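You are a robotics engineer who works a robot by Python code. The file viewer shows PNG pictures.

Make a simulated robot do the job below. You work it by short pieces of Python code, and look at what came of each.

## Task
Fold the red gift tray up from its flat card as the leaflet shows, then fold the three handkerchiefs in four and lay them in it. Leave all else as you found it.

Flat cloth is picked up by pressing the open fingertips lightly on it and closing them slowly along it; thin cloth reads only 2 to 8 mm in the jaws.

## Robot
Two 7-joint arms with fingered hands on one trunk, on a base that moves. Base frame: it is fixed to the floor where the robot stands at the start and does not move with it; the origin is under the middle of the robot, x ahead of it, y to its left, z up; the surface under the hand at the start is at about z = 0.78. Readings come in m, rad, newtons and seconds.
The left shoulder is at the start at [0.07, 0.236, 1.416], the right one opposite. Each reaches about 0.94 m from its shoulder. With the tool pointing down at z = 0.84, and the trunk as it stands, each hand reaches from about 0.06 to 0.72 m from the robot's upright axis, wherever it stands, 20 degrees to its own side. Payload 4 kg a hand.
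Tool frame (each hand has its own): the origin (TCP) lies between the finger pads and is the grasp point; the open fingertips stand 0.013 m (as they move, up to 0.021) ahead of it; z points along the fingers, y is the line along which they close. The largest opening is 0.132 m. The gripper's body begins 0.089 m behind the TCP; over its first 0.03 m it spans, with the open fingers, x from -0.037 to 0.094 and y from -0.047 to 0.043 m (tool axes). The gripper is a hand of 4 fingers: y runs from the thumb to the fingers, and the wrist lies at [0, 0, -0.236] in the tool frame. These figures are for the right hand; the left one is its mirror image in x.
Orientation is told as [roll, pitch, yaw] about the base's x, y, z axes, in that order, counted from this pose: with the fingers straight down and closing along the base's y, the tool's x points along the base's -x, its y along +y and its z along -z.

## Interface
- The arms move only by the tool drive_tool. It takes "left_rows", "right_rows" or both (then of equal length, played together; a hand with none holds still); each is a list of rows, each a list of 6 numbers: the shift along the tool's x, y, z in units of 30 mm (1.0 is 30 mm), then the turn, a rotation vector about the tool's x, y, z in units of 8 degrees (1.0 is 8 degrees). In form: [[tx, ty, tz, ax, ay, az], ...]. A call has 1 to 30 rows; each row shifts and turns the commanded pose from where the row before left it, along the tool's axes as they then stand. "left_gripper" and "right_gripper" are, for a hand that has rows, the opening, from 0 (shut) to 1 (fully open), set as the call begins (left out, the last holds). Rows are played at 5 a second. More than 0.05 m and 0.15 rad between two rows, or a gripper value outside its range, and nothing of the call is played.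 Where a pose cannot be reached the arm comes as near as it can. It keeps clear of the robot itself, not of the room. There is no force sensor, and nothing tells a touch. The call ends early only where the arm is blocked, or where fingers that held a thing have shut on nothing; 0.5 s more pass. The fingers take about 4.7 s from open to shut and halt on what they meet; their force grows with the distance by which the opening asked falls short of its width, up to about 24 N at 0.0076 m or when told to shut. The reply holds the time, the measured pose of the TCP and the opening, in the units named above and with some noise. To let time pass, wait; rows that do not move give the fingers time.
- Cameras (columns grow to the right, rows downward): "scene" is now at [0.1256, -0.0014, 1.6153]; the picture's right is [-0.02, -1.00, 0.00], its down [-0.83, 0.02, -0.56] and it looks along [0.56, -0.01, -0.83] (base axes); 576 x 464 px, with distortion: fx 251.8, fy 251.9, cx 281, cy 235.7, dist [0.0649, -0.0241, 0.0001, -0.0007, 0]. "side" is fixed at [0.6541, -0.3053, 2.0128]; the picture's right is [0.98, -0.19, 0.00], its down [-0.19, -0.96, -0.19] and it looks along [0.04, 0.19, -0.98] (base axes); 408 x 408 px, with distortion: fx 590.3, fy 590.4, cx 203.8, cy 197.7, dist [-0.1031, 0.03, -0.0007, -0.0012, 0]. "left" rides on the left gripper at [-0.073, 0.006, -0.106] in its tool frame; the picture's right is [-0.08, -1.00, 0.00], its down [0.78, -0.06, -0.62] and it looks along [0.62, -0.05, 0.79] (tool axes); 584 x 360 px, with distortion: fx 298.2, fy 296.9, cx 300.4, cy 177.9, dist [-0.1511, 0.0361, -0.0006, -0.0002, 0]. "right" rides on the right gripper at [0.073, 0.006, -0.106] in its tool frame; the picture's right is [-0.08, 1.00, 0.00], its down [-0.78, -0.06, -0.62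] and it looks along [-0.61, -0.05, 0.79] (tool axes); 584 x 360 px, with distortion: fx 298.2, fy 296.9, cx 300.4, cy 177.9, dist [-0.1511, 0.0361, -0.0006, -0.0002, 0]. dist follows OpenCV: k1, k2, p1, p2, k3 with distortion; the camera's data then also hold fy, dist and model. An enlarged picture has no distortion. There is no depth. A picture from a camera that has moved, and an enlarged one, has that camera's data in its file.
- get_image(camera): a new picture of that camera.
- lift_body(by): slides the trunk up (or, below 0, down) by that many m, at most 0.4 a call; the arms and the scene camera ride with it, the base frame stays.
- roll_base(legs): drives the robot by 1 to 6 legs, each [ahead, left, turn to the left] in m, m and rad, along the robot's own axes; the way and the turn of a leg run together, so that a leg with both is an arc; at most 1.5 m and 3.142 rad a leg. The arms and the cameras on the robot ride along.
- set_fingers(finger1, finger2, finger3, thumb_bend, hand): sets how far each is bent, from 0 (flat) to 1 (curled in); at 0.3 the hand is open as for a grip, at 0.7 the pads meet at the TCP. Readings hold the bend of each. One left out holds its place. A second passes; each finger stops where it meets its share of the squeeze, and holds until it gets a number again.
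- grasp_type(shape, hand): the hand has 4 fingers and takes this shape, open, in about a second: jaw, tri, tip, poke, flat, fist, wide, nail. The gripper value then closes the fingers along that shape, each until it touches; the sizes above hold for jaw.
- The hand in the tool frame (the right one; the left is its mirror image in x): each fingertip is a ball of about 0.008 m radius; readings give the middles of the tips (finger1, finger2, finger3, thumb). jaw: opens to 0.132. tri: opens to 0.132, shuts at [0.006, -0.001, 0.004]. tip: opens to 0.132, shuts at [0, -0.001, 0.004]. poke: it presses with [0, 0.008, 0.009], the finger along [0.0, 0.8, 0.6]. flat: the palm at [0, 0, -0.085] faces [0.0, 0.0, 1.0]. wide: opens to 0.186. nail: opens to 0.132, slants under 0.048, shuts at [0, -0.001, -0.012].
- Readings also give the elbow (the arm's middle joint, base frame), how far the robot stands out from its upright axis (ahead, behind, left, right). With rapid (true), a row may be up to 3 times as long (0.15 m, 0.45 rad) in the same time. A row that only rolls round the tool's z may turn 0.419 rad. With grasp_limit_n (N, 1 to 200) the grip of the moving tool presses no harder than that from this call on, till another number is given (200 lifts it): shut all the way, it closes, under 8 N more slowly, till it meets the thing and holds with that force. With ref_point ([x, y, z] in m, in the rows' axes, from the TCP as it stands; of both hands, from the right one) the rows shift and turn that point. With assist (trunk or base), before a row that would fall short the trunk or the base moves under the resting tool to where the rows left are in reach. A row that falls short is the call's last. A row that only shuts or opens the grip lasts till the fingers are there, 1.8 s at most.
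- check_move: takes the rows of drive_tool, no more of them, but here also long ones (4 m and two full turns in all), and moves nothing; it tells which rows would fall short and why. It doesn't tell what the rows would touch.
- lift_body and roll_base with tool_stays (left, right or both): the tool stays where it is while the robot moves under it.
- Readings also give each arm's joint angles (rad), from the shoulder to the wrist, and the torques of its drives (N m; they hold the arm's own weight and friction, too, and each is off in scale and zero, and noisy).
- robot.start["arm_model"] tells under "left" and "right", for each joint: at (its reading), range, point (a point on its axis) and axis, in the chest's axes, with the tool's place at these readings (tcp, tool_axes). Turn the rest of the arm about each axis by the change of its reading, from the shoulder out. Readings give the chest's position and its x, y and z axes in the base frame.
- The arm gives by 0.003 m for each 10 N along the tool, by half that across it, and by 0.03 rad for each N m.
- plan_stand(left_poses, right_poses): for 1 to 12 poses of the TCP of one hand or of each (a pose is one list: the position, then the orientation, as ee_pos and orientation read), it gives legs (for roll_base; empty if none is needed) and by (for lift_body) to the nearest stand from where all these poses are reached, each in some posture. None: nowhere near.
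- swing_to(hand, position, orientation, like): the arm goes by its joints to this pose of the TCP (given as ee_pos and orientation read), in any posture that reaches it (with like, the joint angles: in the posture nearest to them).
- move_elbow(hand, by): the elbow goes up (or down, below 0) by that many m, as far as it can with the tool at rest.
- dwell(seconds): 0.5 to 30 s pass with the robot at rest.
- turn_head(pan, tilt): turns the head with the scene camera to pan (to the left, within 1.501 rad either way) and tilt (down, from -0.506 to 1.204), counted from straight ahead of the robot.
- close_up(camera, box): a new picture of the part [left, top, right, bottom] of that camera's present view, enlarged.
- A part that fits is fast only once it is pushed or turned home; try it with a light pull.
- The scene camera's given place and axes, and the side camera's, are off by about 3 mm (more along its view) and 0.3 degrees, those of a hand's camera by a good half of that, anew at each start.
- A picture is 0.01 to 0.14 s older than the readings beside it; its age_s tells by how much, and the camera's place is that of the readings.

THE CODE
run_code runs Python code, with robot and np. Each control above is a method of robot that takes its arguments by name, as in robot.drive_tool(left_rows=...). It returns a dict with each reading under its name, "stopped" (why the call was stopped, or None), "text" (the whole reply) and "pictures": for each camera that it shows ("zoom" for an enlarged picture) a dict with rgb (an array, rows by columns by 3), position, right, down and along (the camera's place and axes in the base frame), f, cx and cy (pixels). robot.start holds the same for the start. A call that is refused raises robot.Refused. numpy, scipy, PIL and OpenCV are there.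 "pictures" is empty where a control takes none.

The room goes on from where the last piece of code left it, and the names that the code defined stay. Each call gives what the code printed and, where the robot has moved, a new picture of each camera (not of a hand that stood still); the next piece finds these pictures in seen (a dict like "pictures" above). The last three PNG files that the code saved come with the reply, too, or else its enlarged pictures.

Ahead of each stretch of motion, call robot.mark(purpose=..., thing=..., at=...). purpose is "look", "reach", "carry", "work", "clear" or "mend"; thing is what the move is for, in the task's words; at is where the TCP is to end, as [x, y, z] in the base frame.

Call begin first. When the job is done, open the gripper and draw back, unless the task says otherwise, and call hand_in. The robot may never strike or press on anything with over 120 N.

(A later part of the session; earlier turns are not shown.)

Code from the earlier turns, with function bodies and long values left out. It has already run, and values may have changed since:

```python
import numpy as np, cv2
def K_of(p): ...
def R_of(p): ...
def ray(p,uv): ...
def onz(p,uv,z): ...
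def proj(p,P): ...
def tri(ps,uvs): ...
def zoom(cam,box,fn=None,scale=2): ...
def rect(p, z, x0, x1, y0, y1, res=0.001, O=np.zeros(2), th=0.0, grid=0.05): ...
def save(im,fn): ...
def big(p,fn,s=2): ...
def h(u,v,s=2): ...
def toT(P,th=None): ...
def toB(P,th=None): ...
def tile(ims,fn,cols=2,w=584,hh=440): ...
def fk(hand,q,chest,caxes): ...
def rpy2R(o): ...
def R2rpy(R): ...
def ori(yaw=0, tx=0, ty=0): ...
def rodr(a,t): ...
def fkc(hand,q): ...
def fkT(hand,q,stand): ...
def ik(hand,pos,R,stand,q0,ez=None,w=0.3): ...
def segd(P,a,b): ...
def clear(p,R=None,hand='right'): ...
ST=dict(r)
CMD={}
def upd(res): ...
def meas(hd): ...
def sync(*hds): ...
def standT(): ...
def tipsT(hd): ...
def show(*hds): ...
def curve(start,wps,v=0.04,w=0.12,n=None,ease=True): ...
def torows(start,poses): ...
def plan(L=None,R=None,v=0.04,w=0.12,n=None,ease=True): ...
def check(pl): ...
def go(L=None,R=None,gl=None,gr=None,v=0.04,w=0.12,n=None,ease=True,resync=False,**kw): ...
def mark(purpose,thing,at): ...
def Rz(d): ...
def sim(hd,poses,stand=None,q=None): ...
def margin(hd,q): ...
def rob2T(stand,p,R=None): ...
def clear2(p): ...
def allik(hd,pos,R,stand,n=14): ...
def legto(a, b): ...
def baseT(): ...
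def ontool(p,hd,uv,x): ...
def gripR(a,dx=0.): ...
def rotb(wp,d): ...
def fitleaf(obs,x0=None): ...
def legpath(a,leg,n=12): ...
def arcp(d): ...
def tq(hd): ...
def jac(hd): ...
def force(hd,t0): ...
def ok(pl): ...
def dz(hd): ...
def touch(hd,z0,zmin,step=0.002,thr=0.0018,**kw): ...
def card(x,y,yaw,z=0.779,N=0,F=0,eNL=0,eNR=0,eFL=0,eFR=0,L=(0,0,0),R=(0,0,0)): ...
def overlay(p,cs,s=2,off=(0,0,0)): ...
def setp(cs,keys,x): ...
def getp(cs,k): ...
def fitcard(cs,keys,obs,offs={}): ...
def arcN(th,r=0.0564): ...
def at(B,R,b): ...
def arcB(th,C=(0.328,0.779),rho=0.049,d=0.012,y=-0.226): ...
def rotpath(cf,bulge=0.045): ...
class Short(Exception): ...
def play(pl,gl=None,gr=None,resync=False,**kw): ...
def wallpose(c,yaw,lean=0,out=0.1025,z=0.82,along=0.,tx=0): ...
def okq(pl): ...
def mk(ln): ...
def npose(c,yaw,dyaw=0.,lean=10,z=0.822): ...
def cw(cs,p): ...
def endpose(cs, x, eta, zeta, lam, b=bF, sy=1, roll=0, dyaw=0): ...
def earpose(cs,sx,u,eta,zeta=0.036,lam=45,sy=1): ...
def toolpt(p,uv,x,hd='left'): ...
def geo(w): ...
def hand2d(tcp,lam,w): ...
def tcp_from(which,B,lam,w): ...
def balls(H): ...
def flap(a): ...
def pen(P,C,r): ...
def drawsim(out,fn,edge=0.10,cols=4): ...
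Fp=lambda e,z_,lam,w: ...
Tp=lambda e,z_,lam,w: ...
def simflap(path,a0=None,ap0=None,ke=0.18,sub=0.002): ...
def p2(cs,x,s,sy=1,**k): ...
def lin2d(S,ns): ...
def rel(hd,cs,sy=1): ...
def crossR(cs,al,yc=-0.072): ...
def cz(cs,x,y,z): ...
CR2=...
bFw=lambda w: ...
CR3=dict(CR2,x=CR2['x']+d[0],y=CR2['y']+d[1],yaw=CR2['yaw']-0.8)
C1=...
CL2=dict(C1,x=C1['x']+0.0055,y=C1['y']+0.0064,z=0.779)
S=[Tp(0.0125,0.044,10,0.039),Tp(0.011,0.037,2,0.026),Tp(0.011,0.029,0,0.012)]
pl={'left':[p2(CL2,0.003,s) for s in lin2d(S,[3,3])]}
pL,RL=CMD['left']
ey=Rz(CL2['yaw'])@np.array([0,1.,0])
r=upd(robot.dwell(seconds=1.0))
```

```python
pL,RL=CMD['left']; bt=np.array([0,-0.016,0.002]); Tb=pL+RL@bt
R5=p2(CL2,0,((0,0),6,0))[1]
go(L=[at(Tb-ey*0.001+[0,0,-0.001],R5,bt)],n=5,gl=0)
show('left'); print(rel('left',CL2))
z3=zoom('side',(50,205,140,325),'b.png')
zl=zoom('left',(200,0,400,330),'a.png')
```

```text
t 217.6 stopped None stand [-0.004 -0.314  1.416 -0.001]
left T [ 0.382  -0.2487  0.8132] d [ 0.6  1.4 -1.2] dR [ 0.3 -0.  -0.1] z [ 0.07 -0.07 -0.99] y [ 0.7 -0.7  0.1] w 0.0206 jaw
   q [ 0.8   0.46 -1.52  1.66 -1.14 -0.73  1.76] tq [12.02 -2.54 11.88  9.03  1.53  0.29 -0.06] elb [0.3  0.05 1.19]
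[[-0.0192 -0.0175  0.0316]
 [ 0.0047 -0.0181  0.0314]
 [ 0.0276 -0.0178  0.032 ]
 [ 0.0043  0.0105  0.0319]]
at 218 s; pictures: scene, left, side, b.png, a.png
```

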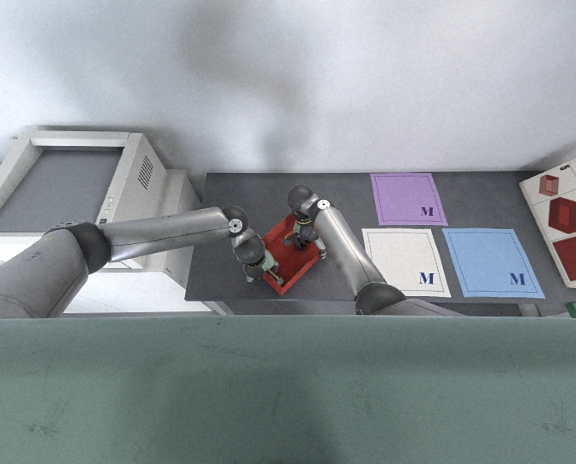

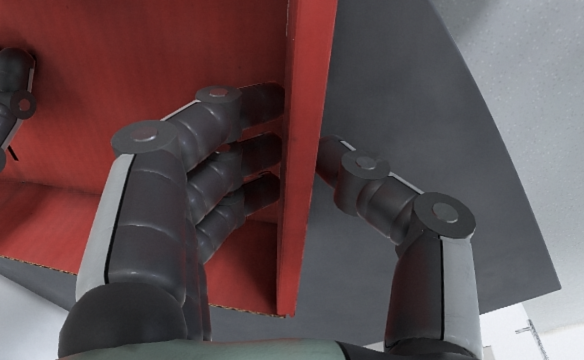

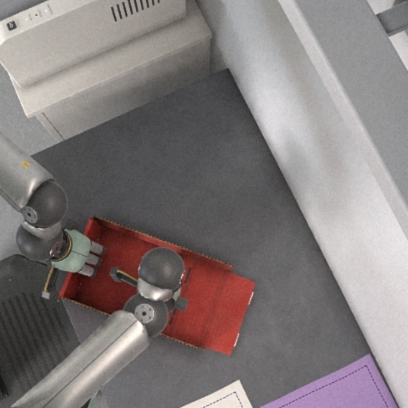

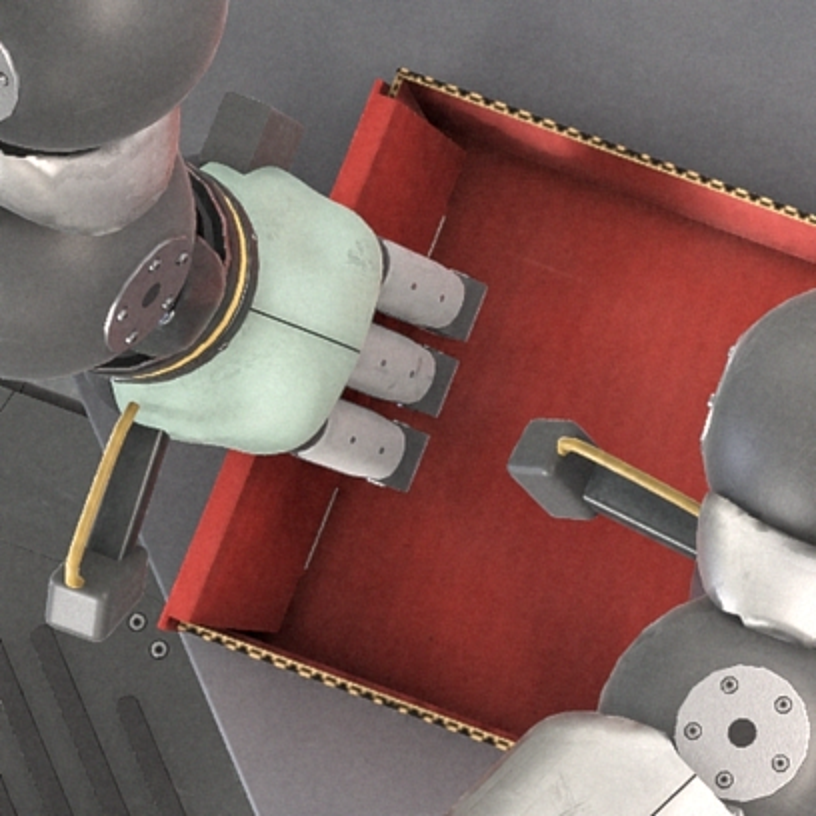

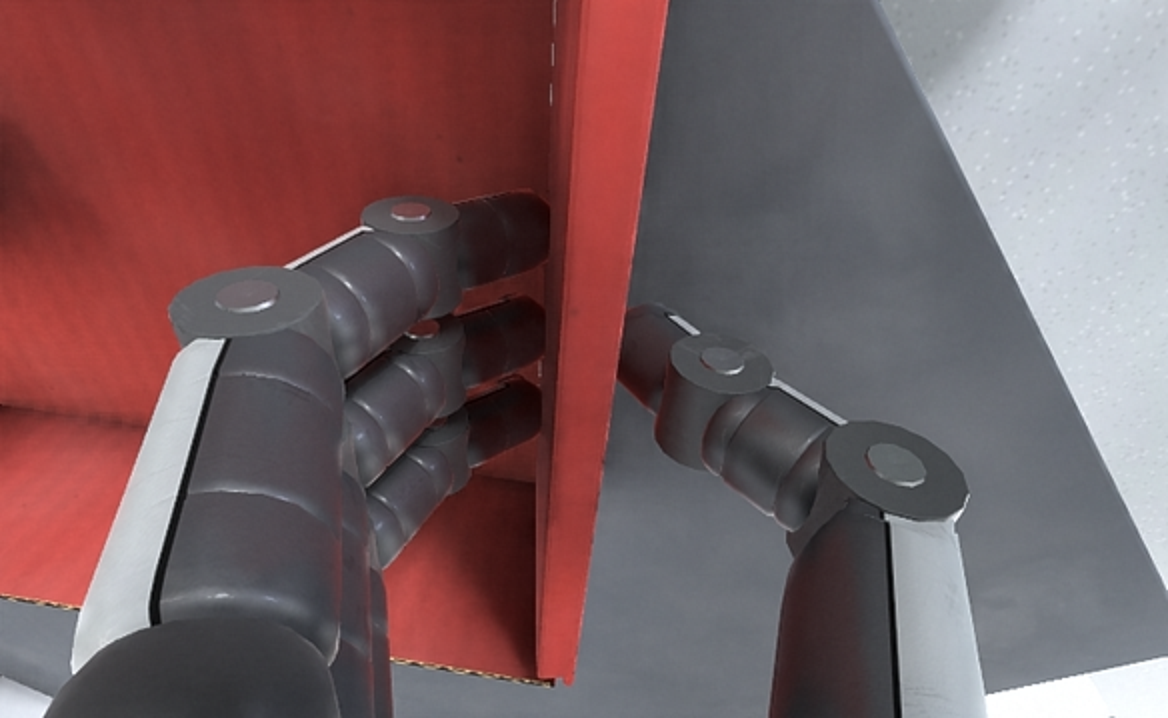

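```python
pL,RL=CMD['left']
r=go(L=[(pL+ey*0.002,RL)],n=4,gl=0.02)
show('left'); print(rel('left',CL2), ST['left_bend'])
z3=zoom('side',(50,205,140,325),'b.png')
zl=zoom('left',(200,0,400,330),'a.png')
```

```text
t 220.3 stopped None stand [-0.004 -0.315  1.416 -0.001]
left T [ 0.3804 -0.2471  0.813 ] d [ 0.4  1.6 -1.4] dR [ 0.1  0.  -0.2] z [ 0.07 -0.07 -0.99] y [ 0.7 -0.7  0.1] w 0.0142 jaw
   q [ 0.8   0.47 -1.52  1.66 -1.14 -0.73  1.76] tq [11.84 -1.53 12.23  8.23  1.48  0.09 -0.18] elb [0.29 0.05 1.19]
[[-0.018  -0.0112  0.0323]
 [ 0.004  -0.0117  0.0323]
 [ 0.0273 -0.0115  0.0324]
 [ 0.0048  0.0103  0.032 ]] [0.69, 0.69, 0.69, 0.67]
at 220 s; pictures: scene, left, side, b.png, a.png
```

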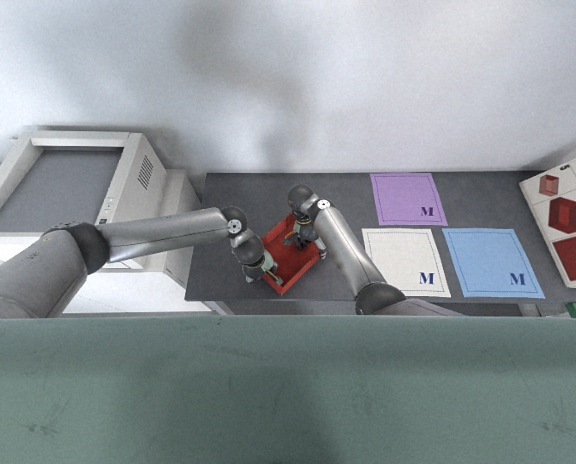

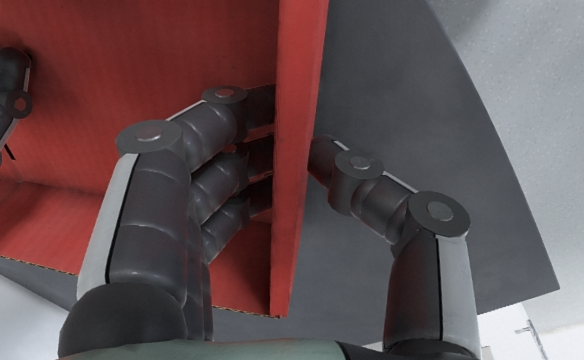

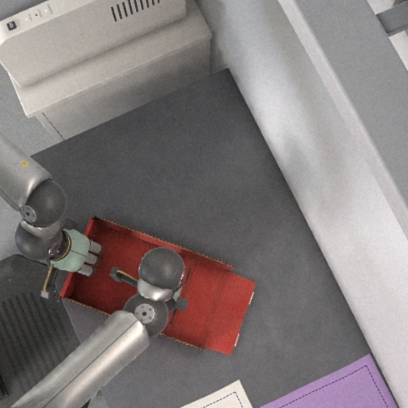

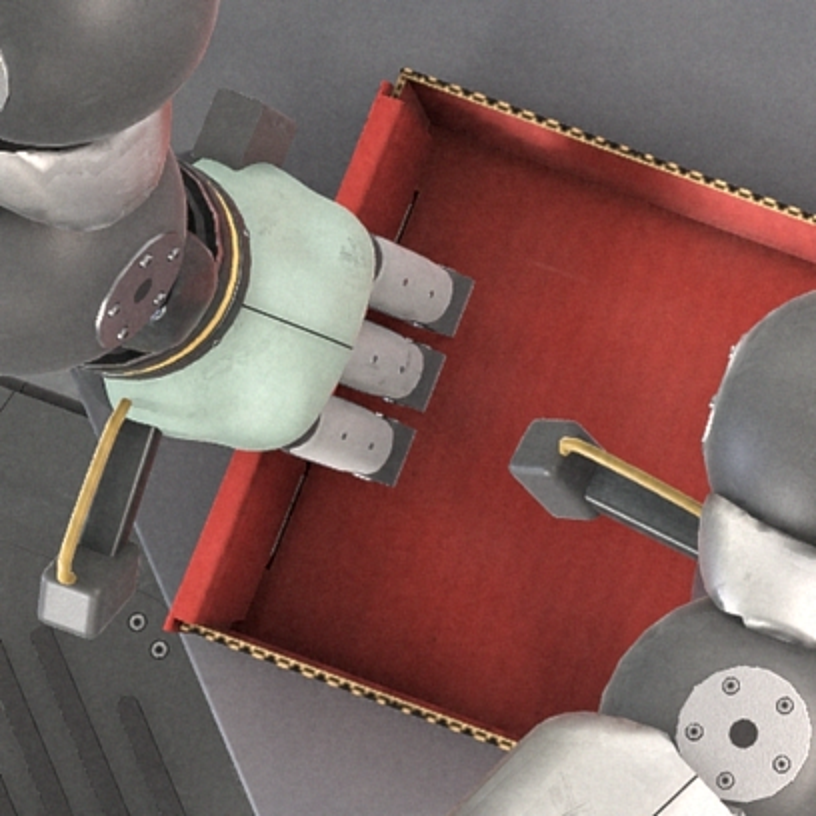

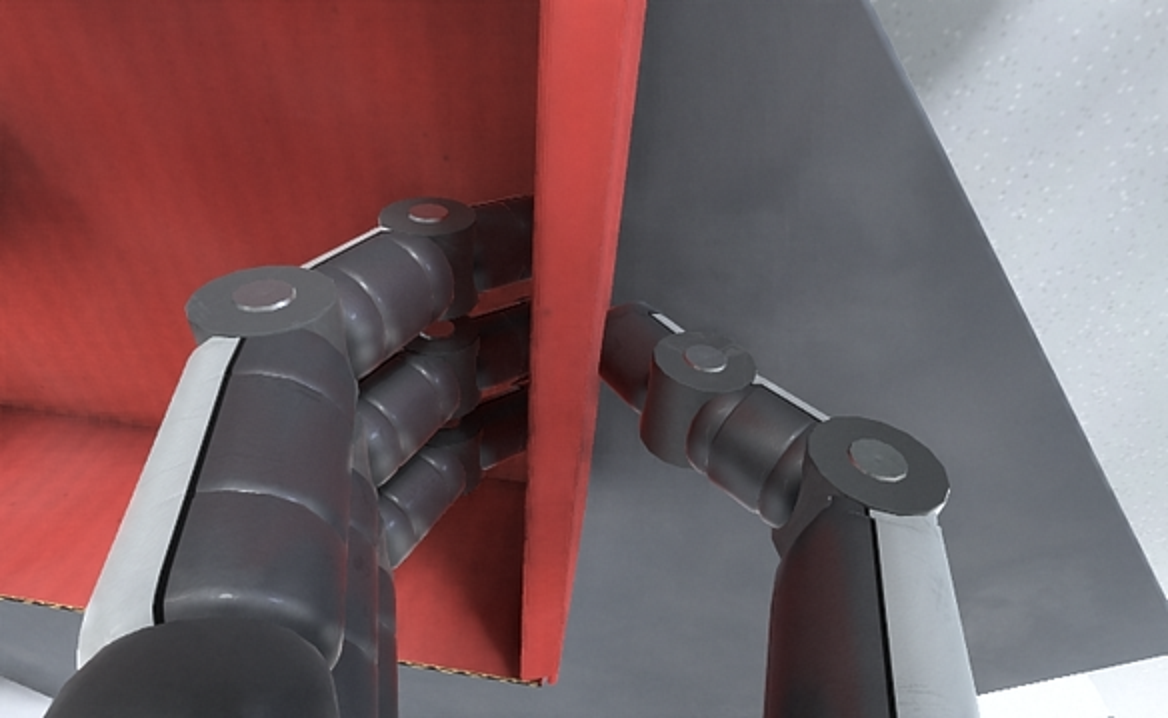

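```python
za=zoom('side',(58,260,103,305)); zb=zoom('side',(78,210,123,255))
pL,RL=CMD['left']; bt=np.array([0,-0.011,0.002]); Tb=pL+RL@bt
R5=p2(CL2,0,((0,0),-3,0))[1]
r=go(L=[at(Tb+[0,0,-0.004],R5,bt)],n=5)
print([l for l in r['text'].split('\n') if 'click' in l.lower()])
show('left'); print(rel('left',CL2), ST['left_bend'])
zc=zoom('side',(58,260,103,305)); zd=zoom('side',(78,210,123,255))
tile([za['rgb'],zb['rgb'],zc['rgb'],zd['rgb']],'b.png',w=560,hh=560)
zl=zoom('left',(200,0,400,330),'a.png')
```

```text
[]
t 221.8 stopped None stand [-0.005 -0.315  1.416 -0.001]
left T [ 0.3814 -0.2479  0.81  ] d [1.1 1.1 1.3] dR [-0.1  0.1 -0.1] z [-0.04  0.04 -1.  ] y [ 0.71 -0.71 -0.05] w 0.0122 jaw
   q [ 0.88  0.34 -1.58  1.5  -1.31 -0.61  1.88] tq [11.55 -3.95 10.68  5.68  1.52  0.15 -0.09] elb [0.32 0.01 1.2 ]
[[-0.0182 -0.0111  0.0275]
 [ 0.0049 -0.0114  0.0277]
 [ 0.0274 -0.012   0.0271]
 [ 0.0046  0.0105  0.029 ]] [0.69, 0.7, 0.7, 0.67]
at 222 s; pictures: scene, left, side, b.png, a.png
```

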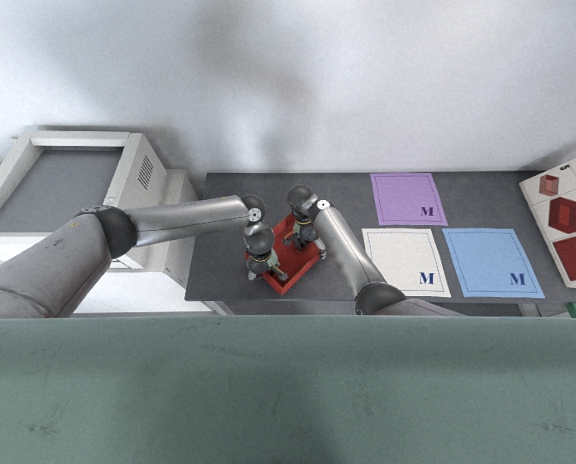

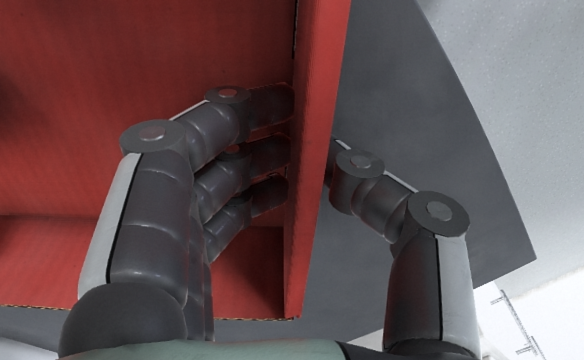

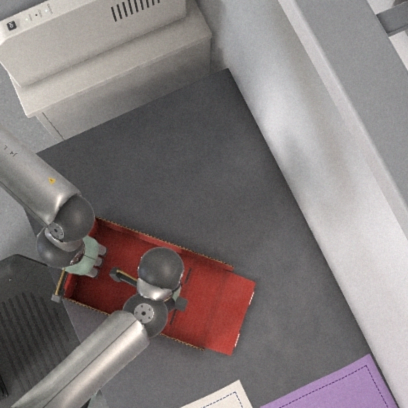

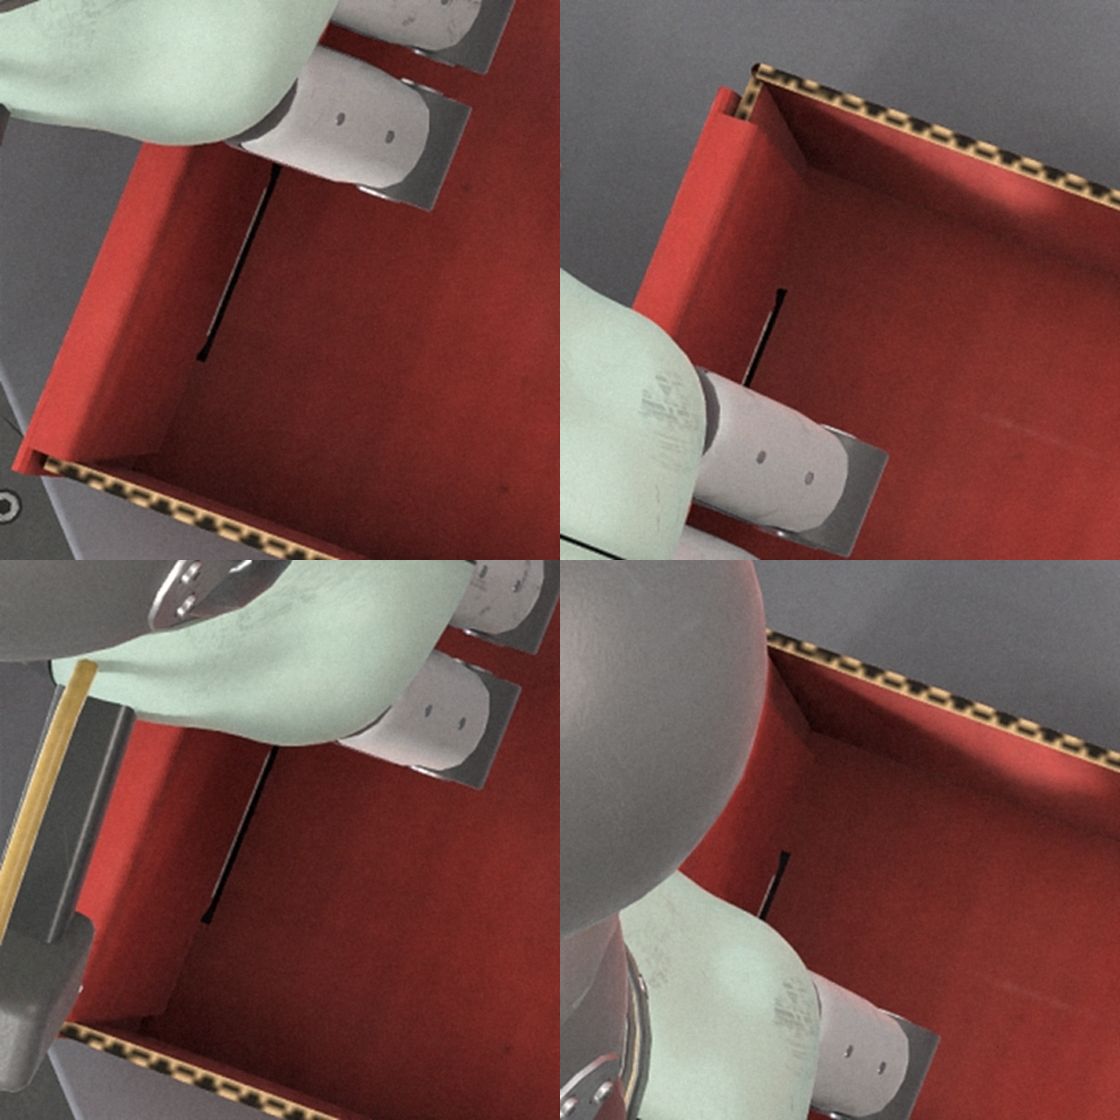

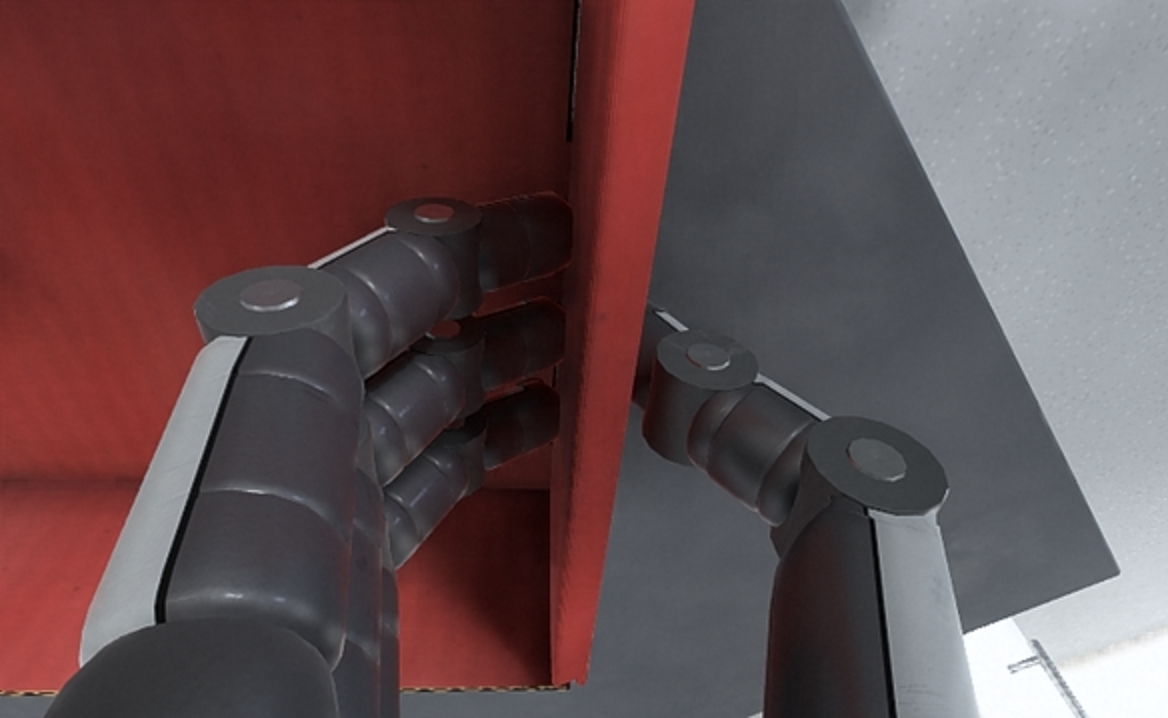

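```python
pL,RL=CMD['left']
r=go(L=[(pL+[0,0,-0.006],RL)],n=4)
print(r['text'].split('\n')[:3])
show('left'); print(rel('left',CL2), ST['left_bend'])
ze=zoom('side',(58,260,103,305)); zf=zoom('side',(78,210,123,255))
tile([zc['rgb'],zd['rgb'],ze['rgb'],zf['rgb']],'b.png',w=560,hh=560)
zl=zoom('left',(250,0,350,100),'a.png')
```

```text
['clock: 222.9', 'left_ee_pos: [0.4312, -0.1461, 0.8089]', 'left_orientation: [-0.052, -0.002, -2.106]']
t 222.9 stopped None stand [-0.006 -0.315  1.416 -0.001]
left T [ 0.3818 -0.2481  0.8089] d [1.5 0.9 6.2] dR [-0.1  0.1 -0.1] z [-0.04  0.04 -1.  ] y [ 0.71 -0.71 -0.05] w 0.0133 jaw
   q [ 0.88  0.33 -1.58  1.49 -1.3  -0.61  1.87] tq [ 9.56 -3.27  8.43  2.94  2.35  0.08 -0.14] elb [0.32 0.   1.2 ]
[[-0.0181 -0.0115  0.0264]
 [ 0.005  -0.0118  0.0266]
 [ 0.0275 -0.0124  0.026 ]
 [ 0.0048  0.0101  0.0279]] [0.7, 0.7, 0.7, 0.67]
at 223 s; pictures: scene, side, b.png, a.png
```

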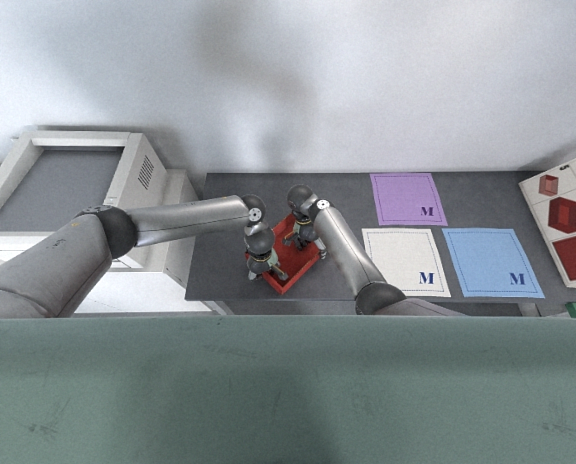

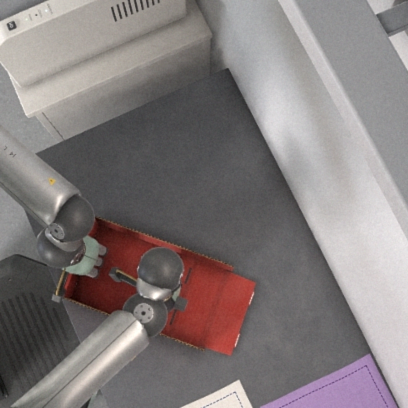

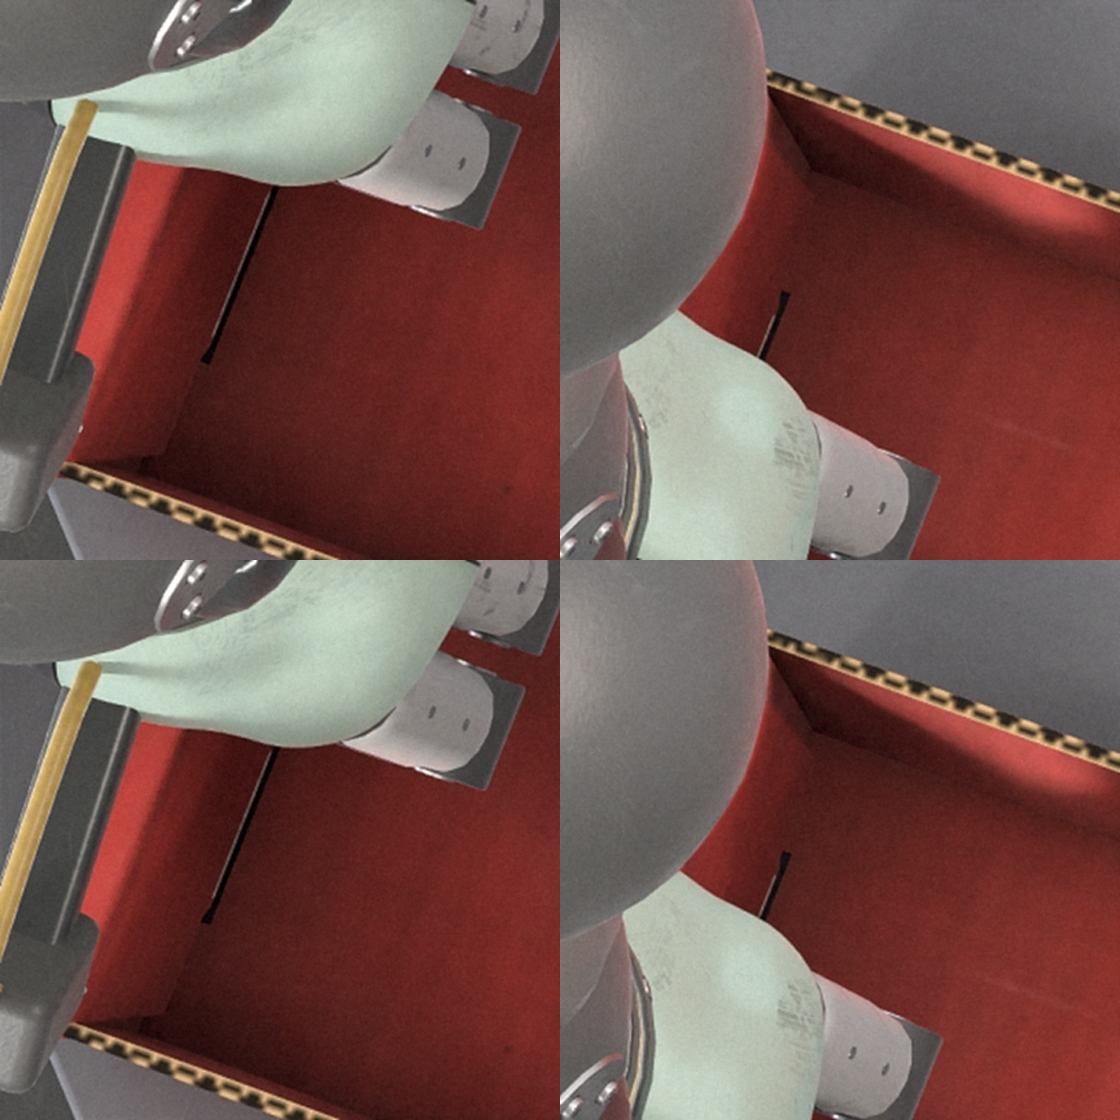

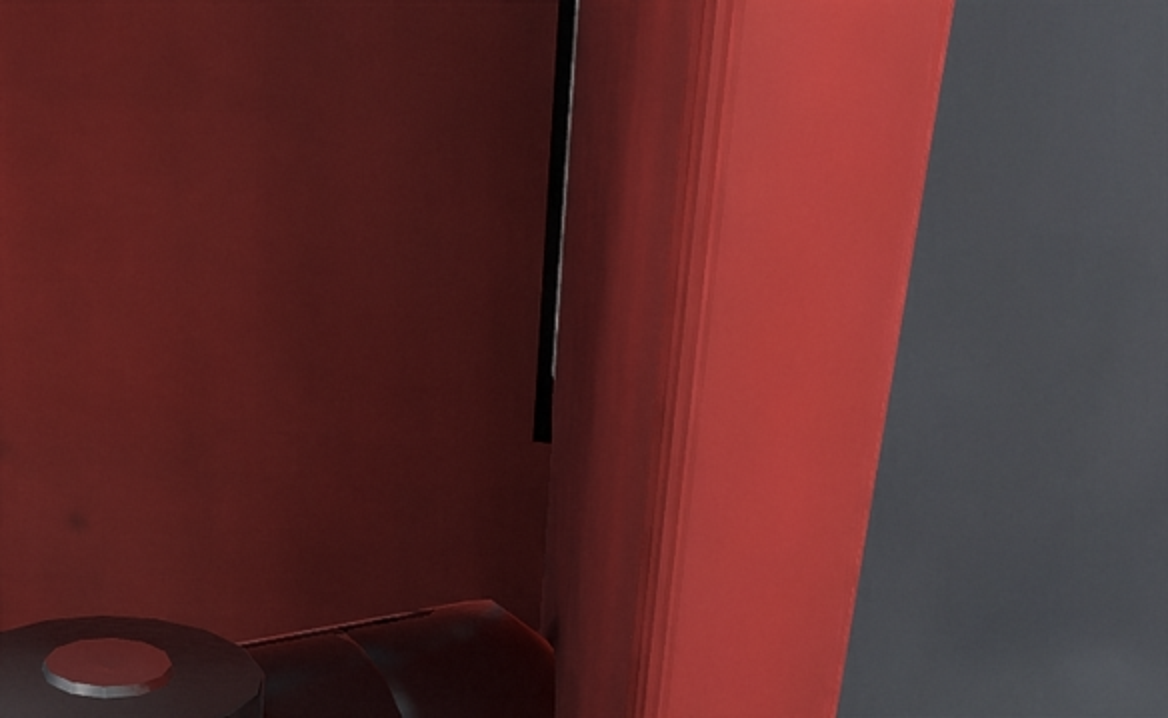

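```python
am=robot.start['arm_model']
for hd in ('left','right'):
    A=am[hd]; js=A['joints'] if isinstance(A,dict) and 'joints' in A else A
    try: print(hd,[np.round(j['range'],2).tolist() for j in js])
    except Exception as e: print(type(A),str(A)[:600])
def carry(cs0,cs1,pose,s):
    c0=np.array([cs0['x'],cs0['y'],0]); c1=np.array([cs1['x'],cs1['y'],0]); Z=Rz((cs1['yaw']-cs0['yaw'])*s)
    return (c0+(c1-c0)*s+Z@(pose[0]-c0),Z@pose[1])
CT=dict(CL2,x=0.458,y=-0.308,yaw=-47)
pm=(meas('left')[0],p2(CL2,0,((0,0),0,0))[1])
seq=[carry(CL2,CT,pm,s) for s in np.linspace(0,1,21)[1:]]
for q,ep,er,pts in sim('left',seq)[::2]: print(np.round(q,2),round(ep,4),round(er,3))
print(okq({'left':seq}))
```

```text
<class 'dict'> {'at': [0.47124, 0.0014, -0.13107, 1.52891, 0.13195, -1.9998, 1.56818], 'range': [[-1.15192, 2.96706], [-0.40143, 2.56563], [-2.56563, 2.56563], [0.03491, 2.51327], [-1.46608, 1.46608], [-2.00713, 2.00713], [-3.00197, 3.00197]], 'point': [[0.0663, 0.1621, 0.0005], [0.0663, 0.2353, 0.0005], [0.1138, 0.2355, -0.0922], [0.2525, 0.2318, -0.2944], [0.5179, 0.1954, -0.2068], [0.5892, 0.1955, -0.1739], [0.5894, 0.1958, -0.2289]], 'axis': [[0.0, -1.0, -0.0001], [0.8898, -0.0001, 0.4563], [-0.4563, -0.0015, 0.8898], [-0.1156, -0.9914, -0.061], [-0.419, -0.007, 0.908], [0.0039, -1.0, -0.0059], [-0.0033,
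<class 'dict'> {'at': [-0.16685, -0.011, -0.22218, 2.08584, -0.12968, -1.93417, -1.23116], 'range': [[-1.15192, 2.96706], [-0.40143, 2.56563], [-2.56563, 2.56563], [0.03491, 2.51327], [-1.46608, 1.46608], [-2.00713, 2.00713], [-3.00197, 3.00197]], 'point': [[0.0663, -0.1624, 0.0004], [0.0663, -0.2357, 0.0004], [0.0492, -0.2345, -0.1024], [0.0397, -0.2249, -0.3472], [0.3074, -0.169, -0.2787], [0.3767, -0.1446, -0.251], [0.3765, -0.1446, -0.306]], 'axis': [[0.0, -1.0, -0.0001], [-0.9865, 0.0, 0.1635], [-0.1635, 0.0111, -0.9865], [0.2157, -0.9753, -0.0467], [0.332, 0.1182, -0.9359], [0.3327, -0.943, -0.0011], [
[ 0.89  0.39 -1.59  1.53 -1.22 -0.61  1.75] 0.0 0.0
[ 0.92  0.4  -1.62  1.51 -1.19 -0.56  1.55] 0.0 0.0
[ 0.96  0.41 -1.65  1.47 -1.17 -0.52  1.36] 0.0 0.0
[ 0.99  0.4  -1.68  1.43 -1.14 -0.47  1.17] 0.0 0.0
[ 1.03  0.39 -1.71  1.37 -1.12 -0.42  0.99] 0.0 0.0
[ 1.06  0.36 -1.74  1.31 -1.1  -0.36  0.8 ] 0.0 0.0
[ 1.1   0.32 -1.78  1.23 -1.08 -0.3   0.63] 0.0 0.0
[ 1.12  0.28 -1.82  1.16 -1.06 -0.24  0.45] 0.0 0.0
[ 1.15  0.22 -1.87  1.07 -1.04 -0.18  0.28] 0.0 0.0
[ 1.17  0.16 -1.91  0.99 -1.02 -0.12  0.12] 0.0 0.0
(True, '')
at 223 s; pictures: scene, side
```

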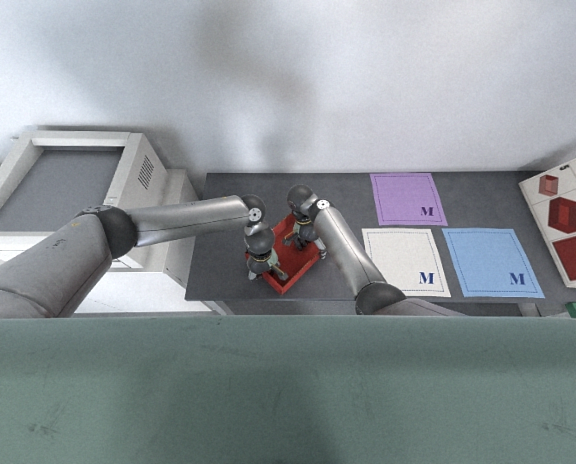

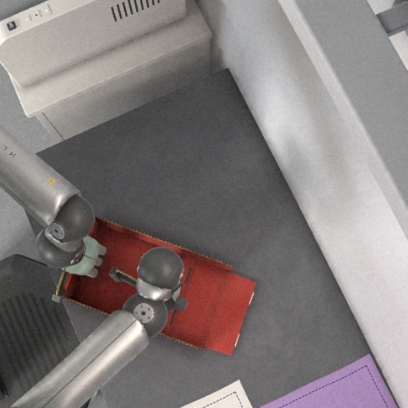

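```python
offR=np.array([-0.0097,-0.0053,0])  # right-arm frame minus left-arm frame (T axes), from the earlier fits
print(np.round([CR2['x']-0.455,CR2['y']+0.3302],4))
CTR=dict(CT,x=CT['x']-0.009,y=CT['y']-0.006,z=0.777,yaw=CT['yaw']-0.7)
pc,Rc=CMD['right']; pL,RL=CMD['left']
pm=(np.r_[meas('left')[0][:2],0.8112],p2(CL2,0,((0,0),0,0))[1])
mark('clear','red gift tray',pc+[0,0,0.085])
pl=plan(L=[pm],R=[(pc+[-0.003,-0.003,0.035],Rc),(pc+[-0.005,-0.015,0.085],crossR(CR3,-8))],n=7)
play(pl,gr=0.58)
n=20
ss=(1-np.cos(np.linspace(0,np.pi,n+1)[1:]))/2
appR=[((0.36,-0.47,0.895),ori(-80,-10,-8)),earpose(CTR,-1,-0.03,0.09,0.105,35,sy=-1),earpose(CTR,-1,-0.056,0.055,0.09,40,sy=-1)]
pl=plan(R=appR,n=n); pl['left']=[carry(CL2,CT,pm,s) for s in ss]
print(okq(pl))
for (pa,_),(pb,_) in list(zip(pl['left'],pl['right']))[::3]: print(np.round(pa,3),np.round(pb,3),round(np.linalg.norm(pa-pb),3))
show()
```

```text
[-0.0087 -0.0059]
(False, "right hand would fall short: row 12, 13, 14, 15, 16, 17, 18, 19, 20 (row 12: the arm would meet the robot's bo")
[ 0.383 -0.247  0.811] [ 0.45  -0.443  0.889] 0.221
[ 0.395 -0.236  0.811] [ 0.421 -0.463  0.893] 0.243
[ 0.424 -0.218  0.811] [ 0.387 -0.47   0.895] 0.267
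[ 0.464 -0.208  0.811] [ 0.346 -0.468  0.895] 0.297
[ 0.503 -0.213  0.811] [ 0.283 -0.444  0.892] 0.329
[ 0.53  -0.226  0.811] [ 0.226 -0.4    0.886] 0.358
[ 0.541 -0.236  0.811] [ 0.219 -0.341  0.871] 0.344
t 225.6 stopped None stand [-0.003 -0.315  1.416 -0.001]
left T [ 0.3824 -0.2491  0.8113] d [ 0.7 -1.   0.1] dR [-0.2  0.  -0.2] z [-0. -0. -1.] y [ 0.71 -0.71  0.  ] w 0.0125 jaw
   q [ 0.87  0.38 -1.57  1.56 -1.25 -0.64  1.86] tq [10.24 -0.54  8.83  6.   -0.09  0.15 -0.15] elb [0.32 0.02 1.2 ]
right T [ 0.4546 -0.4389  0.8876] d [ 0.7 -1.1 -0.4] dR [ 0.  -0.3 -0.3] z [-0.1  -0.09 -0.99] y [ 0.73  0.67 -0.14] w 0.0754 jaw
   q [ 0.13 -0.12 -0.14  1.64 -0.52 -1.93 -0.08] tq [11.31 -4.26 -1.18  7.61  0.07 -0.11  0.03] elb [ 0.14 -0.5   1.08]
at 226 s; pictures: scene, right, left, side
```

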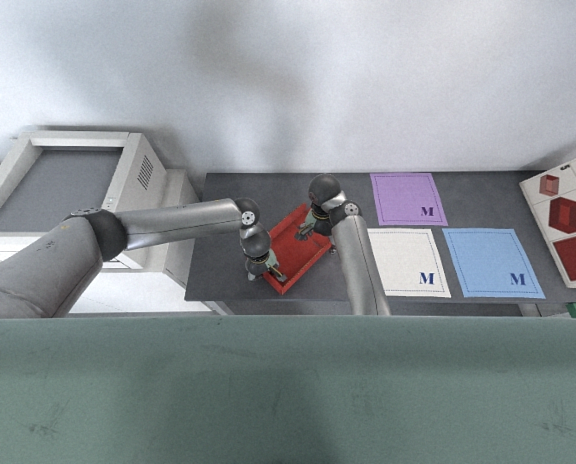

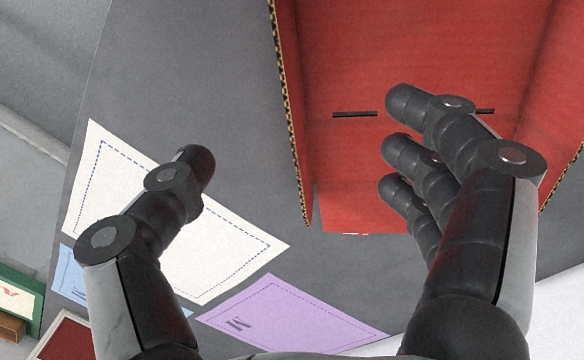

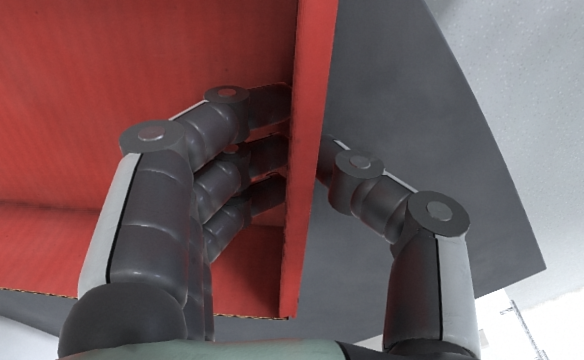

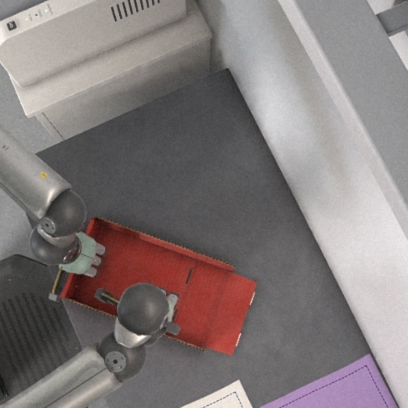

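```python
endR=[earpose(CTR,-1,-0.056,0.052,0.088,38,sy=-1)]
cands={}
for nm,mid in dict(a=[((0.38,-0.36,0.895),ori(-100,0,0)),((0.30,-0.295,0.885),ori(-120,-12,-3))],
                   b=[((0.36,-0.36,0.89),ori(-100,0,0))],
                   c=[((0.36,-0.40,0.89),ori(-90,0,0)),((0.29,-0.33,0.88),ori(-70,-12,-8))],
                   d=[((0.40,-0.42,0.89),ori(-50,-10,-25)),((0.30,-0.37,0.88),ori(-47,-18,-30))],
                   e=[((0.36,-0.38,0.89),ori(-47,-5,-12))],
                   f=[]).items():
    pl=plan(R=mid+endR,n=20); cands[nm]=mid
    print(nm,okq(pl))
print(np.round(endR[0][0],3), np.round(endR[0][1],2))
```

```text
a (False, 'right hand would fall short: row 7, 8, 9, 10, 11, 12, 13, 14, 15, 16, 17, 18, 19 (row 7: the arm would meet th')
b (False, 'right hand would fall short: row 6, 7, 8, 9, 14, 17, 18, 19, 20 (row 6: the arm would meet the other arm; shor')
c (True, '')
d (False, 'right hand would fall short: row 9, 11, 12, 13, 14, 15, 16, 17, 18, 19, 20 (row 9: the arm would meet the robo')
e (True, '')
f (True, '')
[ 0.225 -0.326  0.864] [[-0.67  0.58  0.46]
 [ 0.74  0.53  0.41]
 [ 0.    0.62 -0.79]]
at 226 s; pictures: scene, side
```

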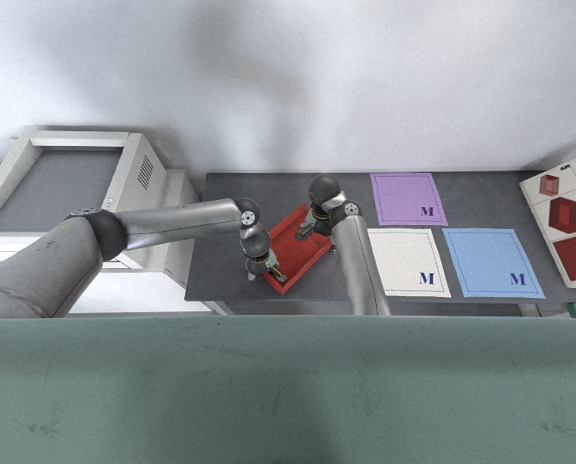

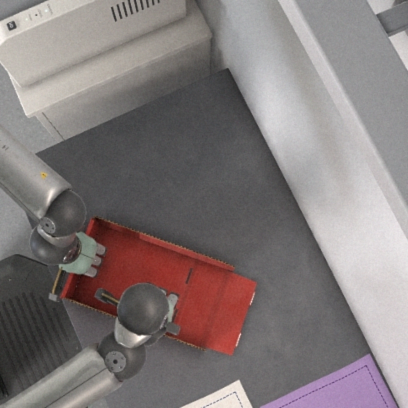

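```python
pl=plan(R=endR,n=n); pl['left']=[carry(CL2,CT,pm,s) for s in ss]
print(okq(pl)); print(min(np.linalg.norm(a[0]-b[0]) for a,b in zip(pl['left'],pl['right'])))
mark('carry','red gift tray',pl['left'][-1][0])
play(pl,gr=0)
show()
z2=zoom('side',(0,170,260,408),'c.png')
```

```text
(True, '')
0.19496771719220496
t 230.7 stopped None stand [-0.004 -0.316  1.416 -0.001]
left T [ 0.5424 -0.2374  0.8106] d [ 0.6 -1.2 -0.6] dR [ 0.   0.3 -0.2] z [-0.01  0.   -1.  ] y [-0.73 -0.68  0.  ] w 0.0113 jaw
   q [ 1.17  0.14 -1.9   0.96 -1.03 -0.11  0.03] tq [15.05 -0.46  7.88  1.03 -0.12  0.16 -0.1 ] elb [ 0.38 -0.06  1.27]
right T [ 0.2266 -0.3257  0.8637] d [ 1.4  0.  -0.3] dR [ 0.1  0.2 -0. ] z [ 0.45  0.42 -0.79] y [0.58 0.53 0.61] w 0.0 jaw
   q [-0.48  0.57 -0.98  2.14  0.41 -0.73 -0.08] tq [-2.46  1.02 -0.99  8.04  0.04  0.51  0.  ] elb [-0.06 -0.72  1.14]
at 231 s; pictures: scene, right, left, side, c.png
```

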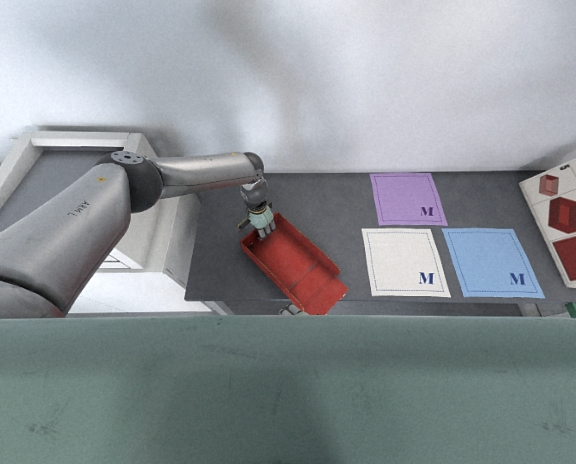

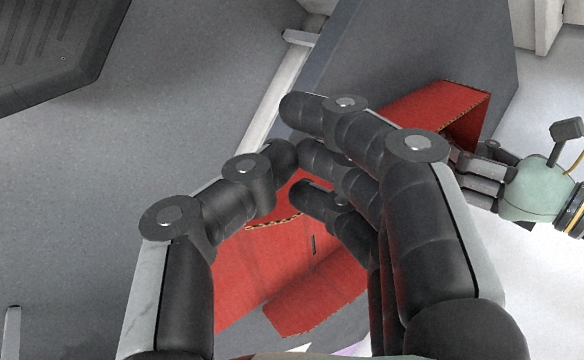

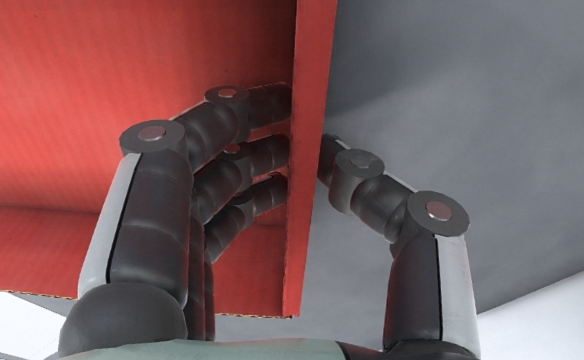

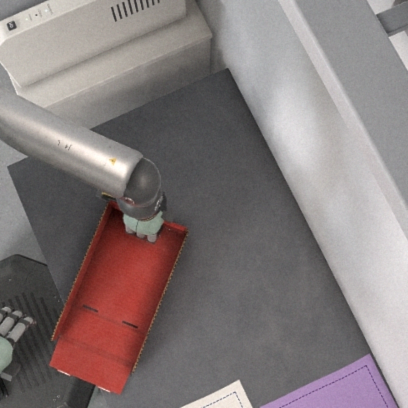

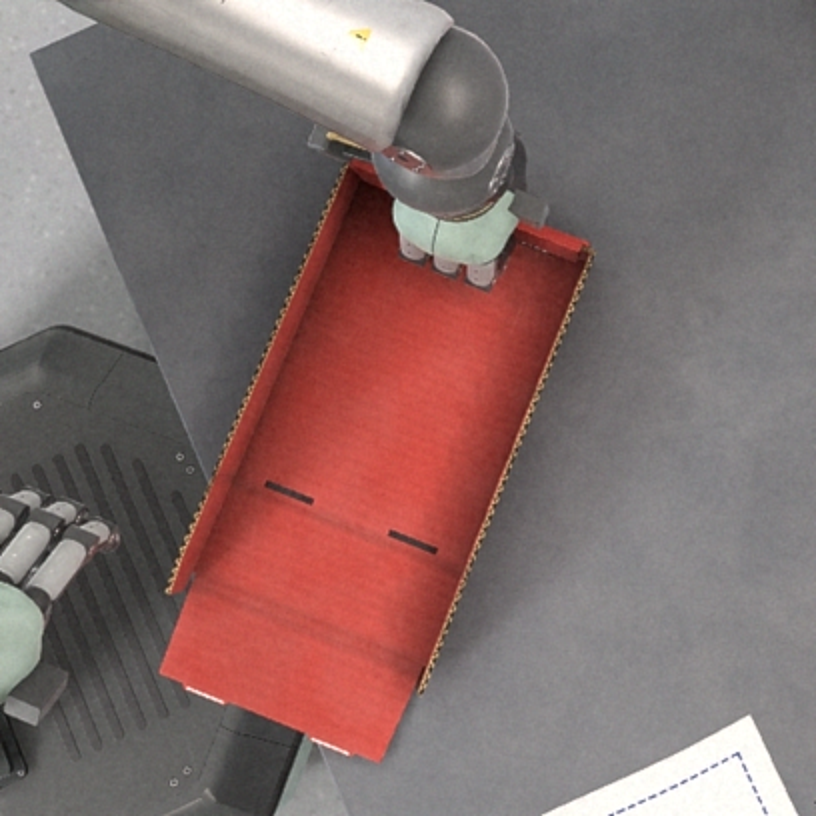

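```python
obs=[(z2,'slotNR',1,h(267,481)),(z2,'slotNR',3,h(311,504)),(z2,'slotFR',0,h(391,530)),(z2,'slotFR',2,h(435,554)),(z2,'Ri',3,h(160,671)),(z2,'Ri',2,h(380,763)),(z2,'F',2,h(591,247)),(z2,'N',2,h(348,167))]
C1=fitcard(dict(C1,x=0.452,y=-0.315,yaw=-47,N=88,F=86,L=[90,90,92]),['x','y','yaw','N','F'],obs,offs={id(z2):(0,0.005,-0.001)})
CT=dict(C1,x=C1['x']+0.0055,y=C1['y']+0.0064,z=0.779)
CTR=dict(CT,x=CT['x']-0.009,y=CT['y']-0.006,z=0.777)
zr=zoom('right',(200,60,520,350)); save(overlay(zr,CTR),'a.png'); print(rel('left',CT))
```

```text
{'x': np.float64(0.4547), 'y': np.float64(-0.3129), 'yaw': np.float64(-45.7697), 'z': np.float64(0.7727), 'N': np.float64(96.6765), 'F': np.float64(85.4735), 'L': array([90, 90, 92]), 'eNL': np.int64(90), 'eFL': np.int64(90)} res mm [-0.6  0.2  0.3  1.2 -1.4 -0.8 -0.2 -0.3  0.2  2.3  0.8 -0.6 -0.7  2.   1.6 -4.1]
[[-0.0156 -0.0141  0.0277]
 [ 0.0075 -0.0153  0.0283]
 [ 0.0307 -0.0155  0.0273]
 [ 0.0075  0.0065  0.0291]]
at 231 s; pictures: a.png
```

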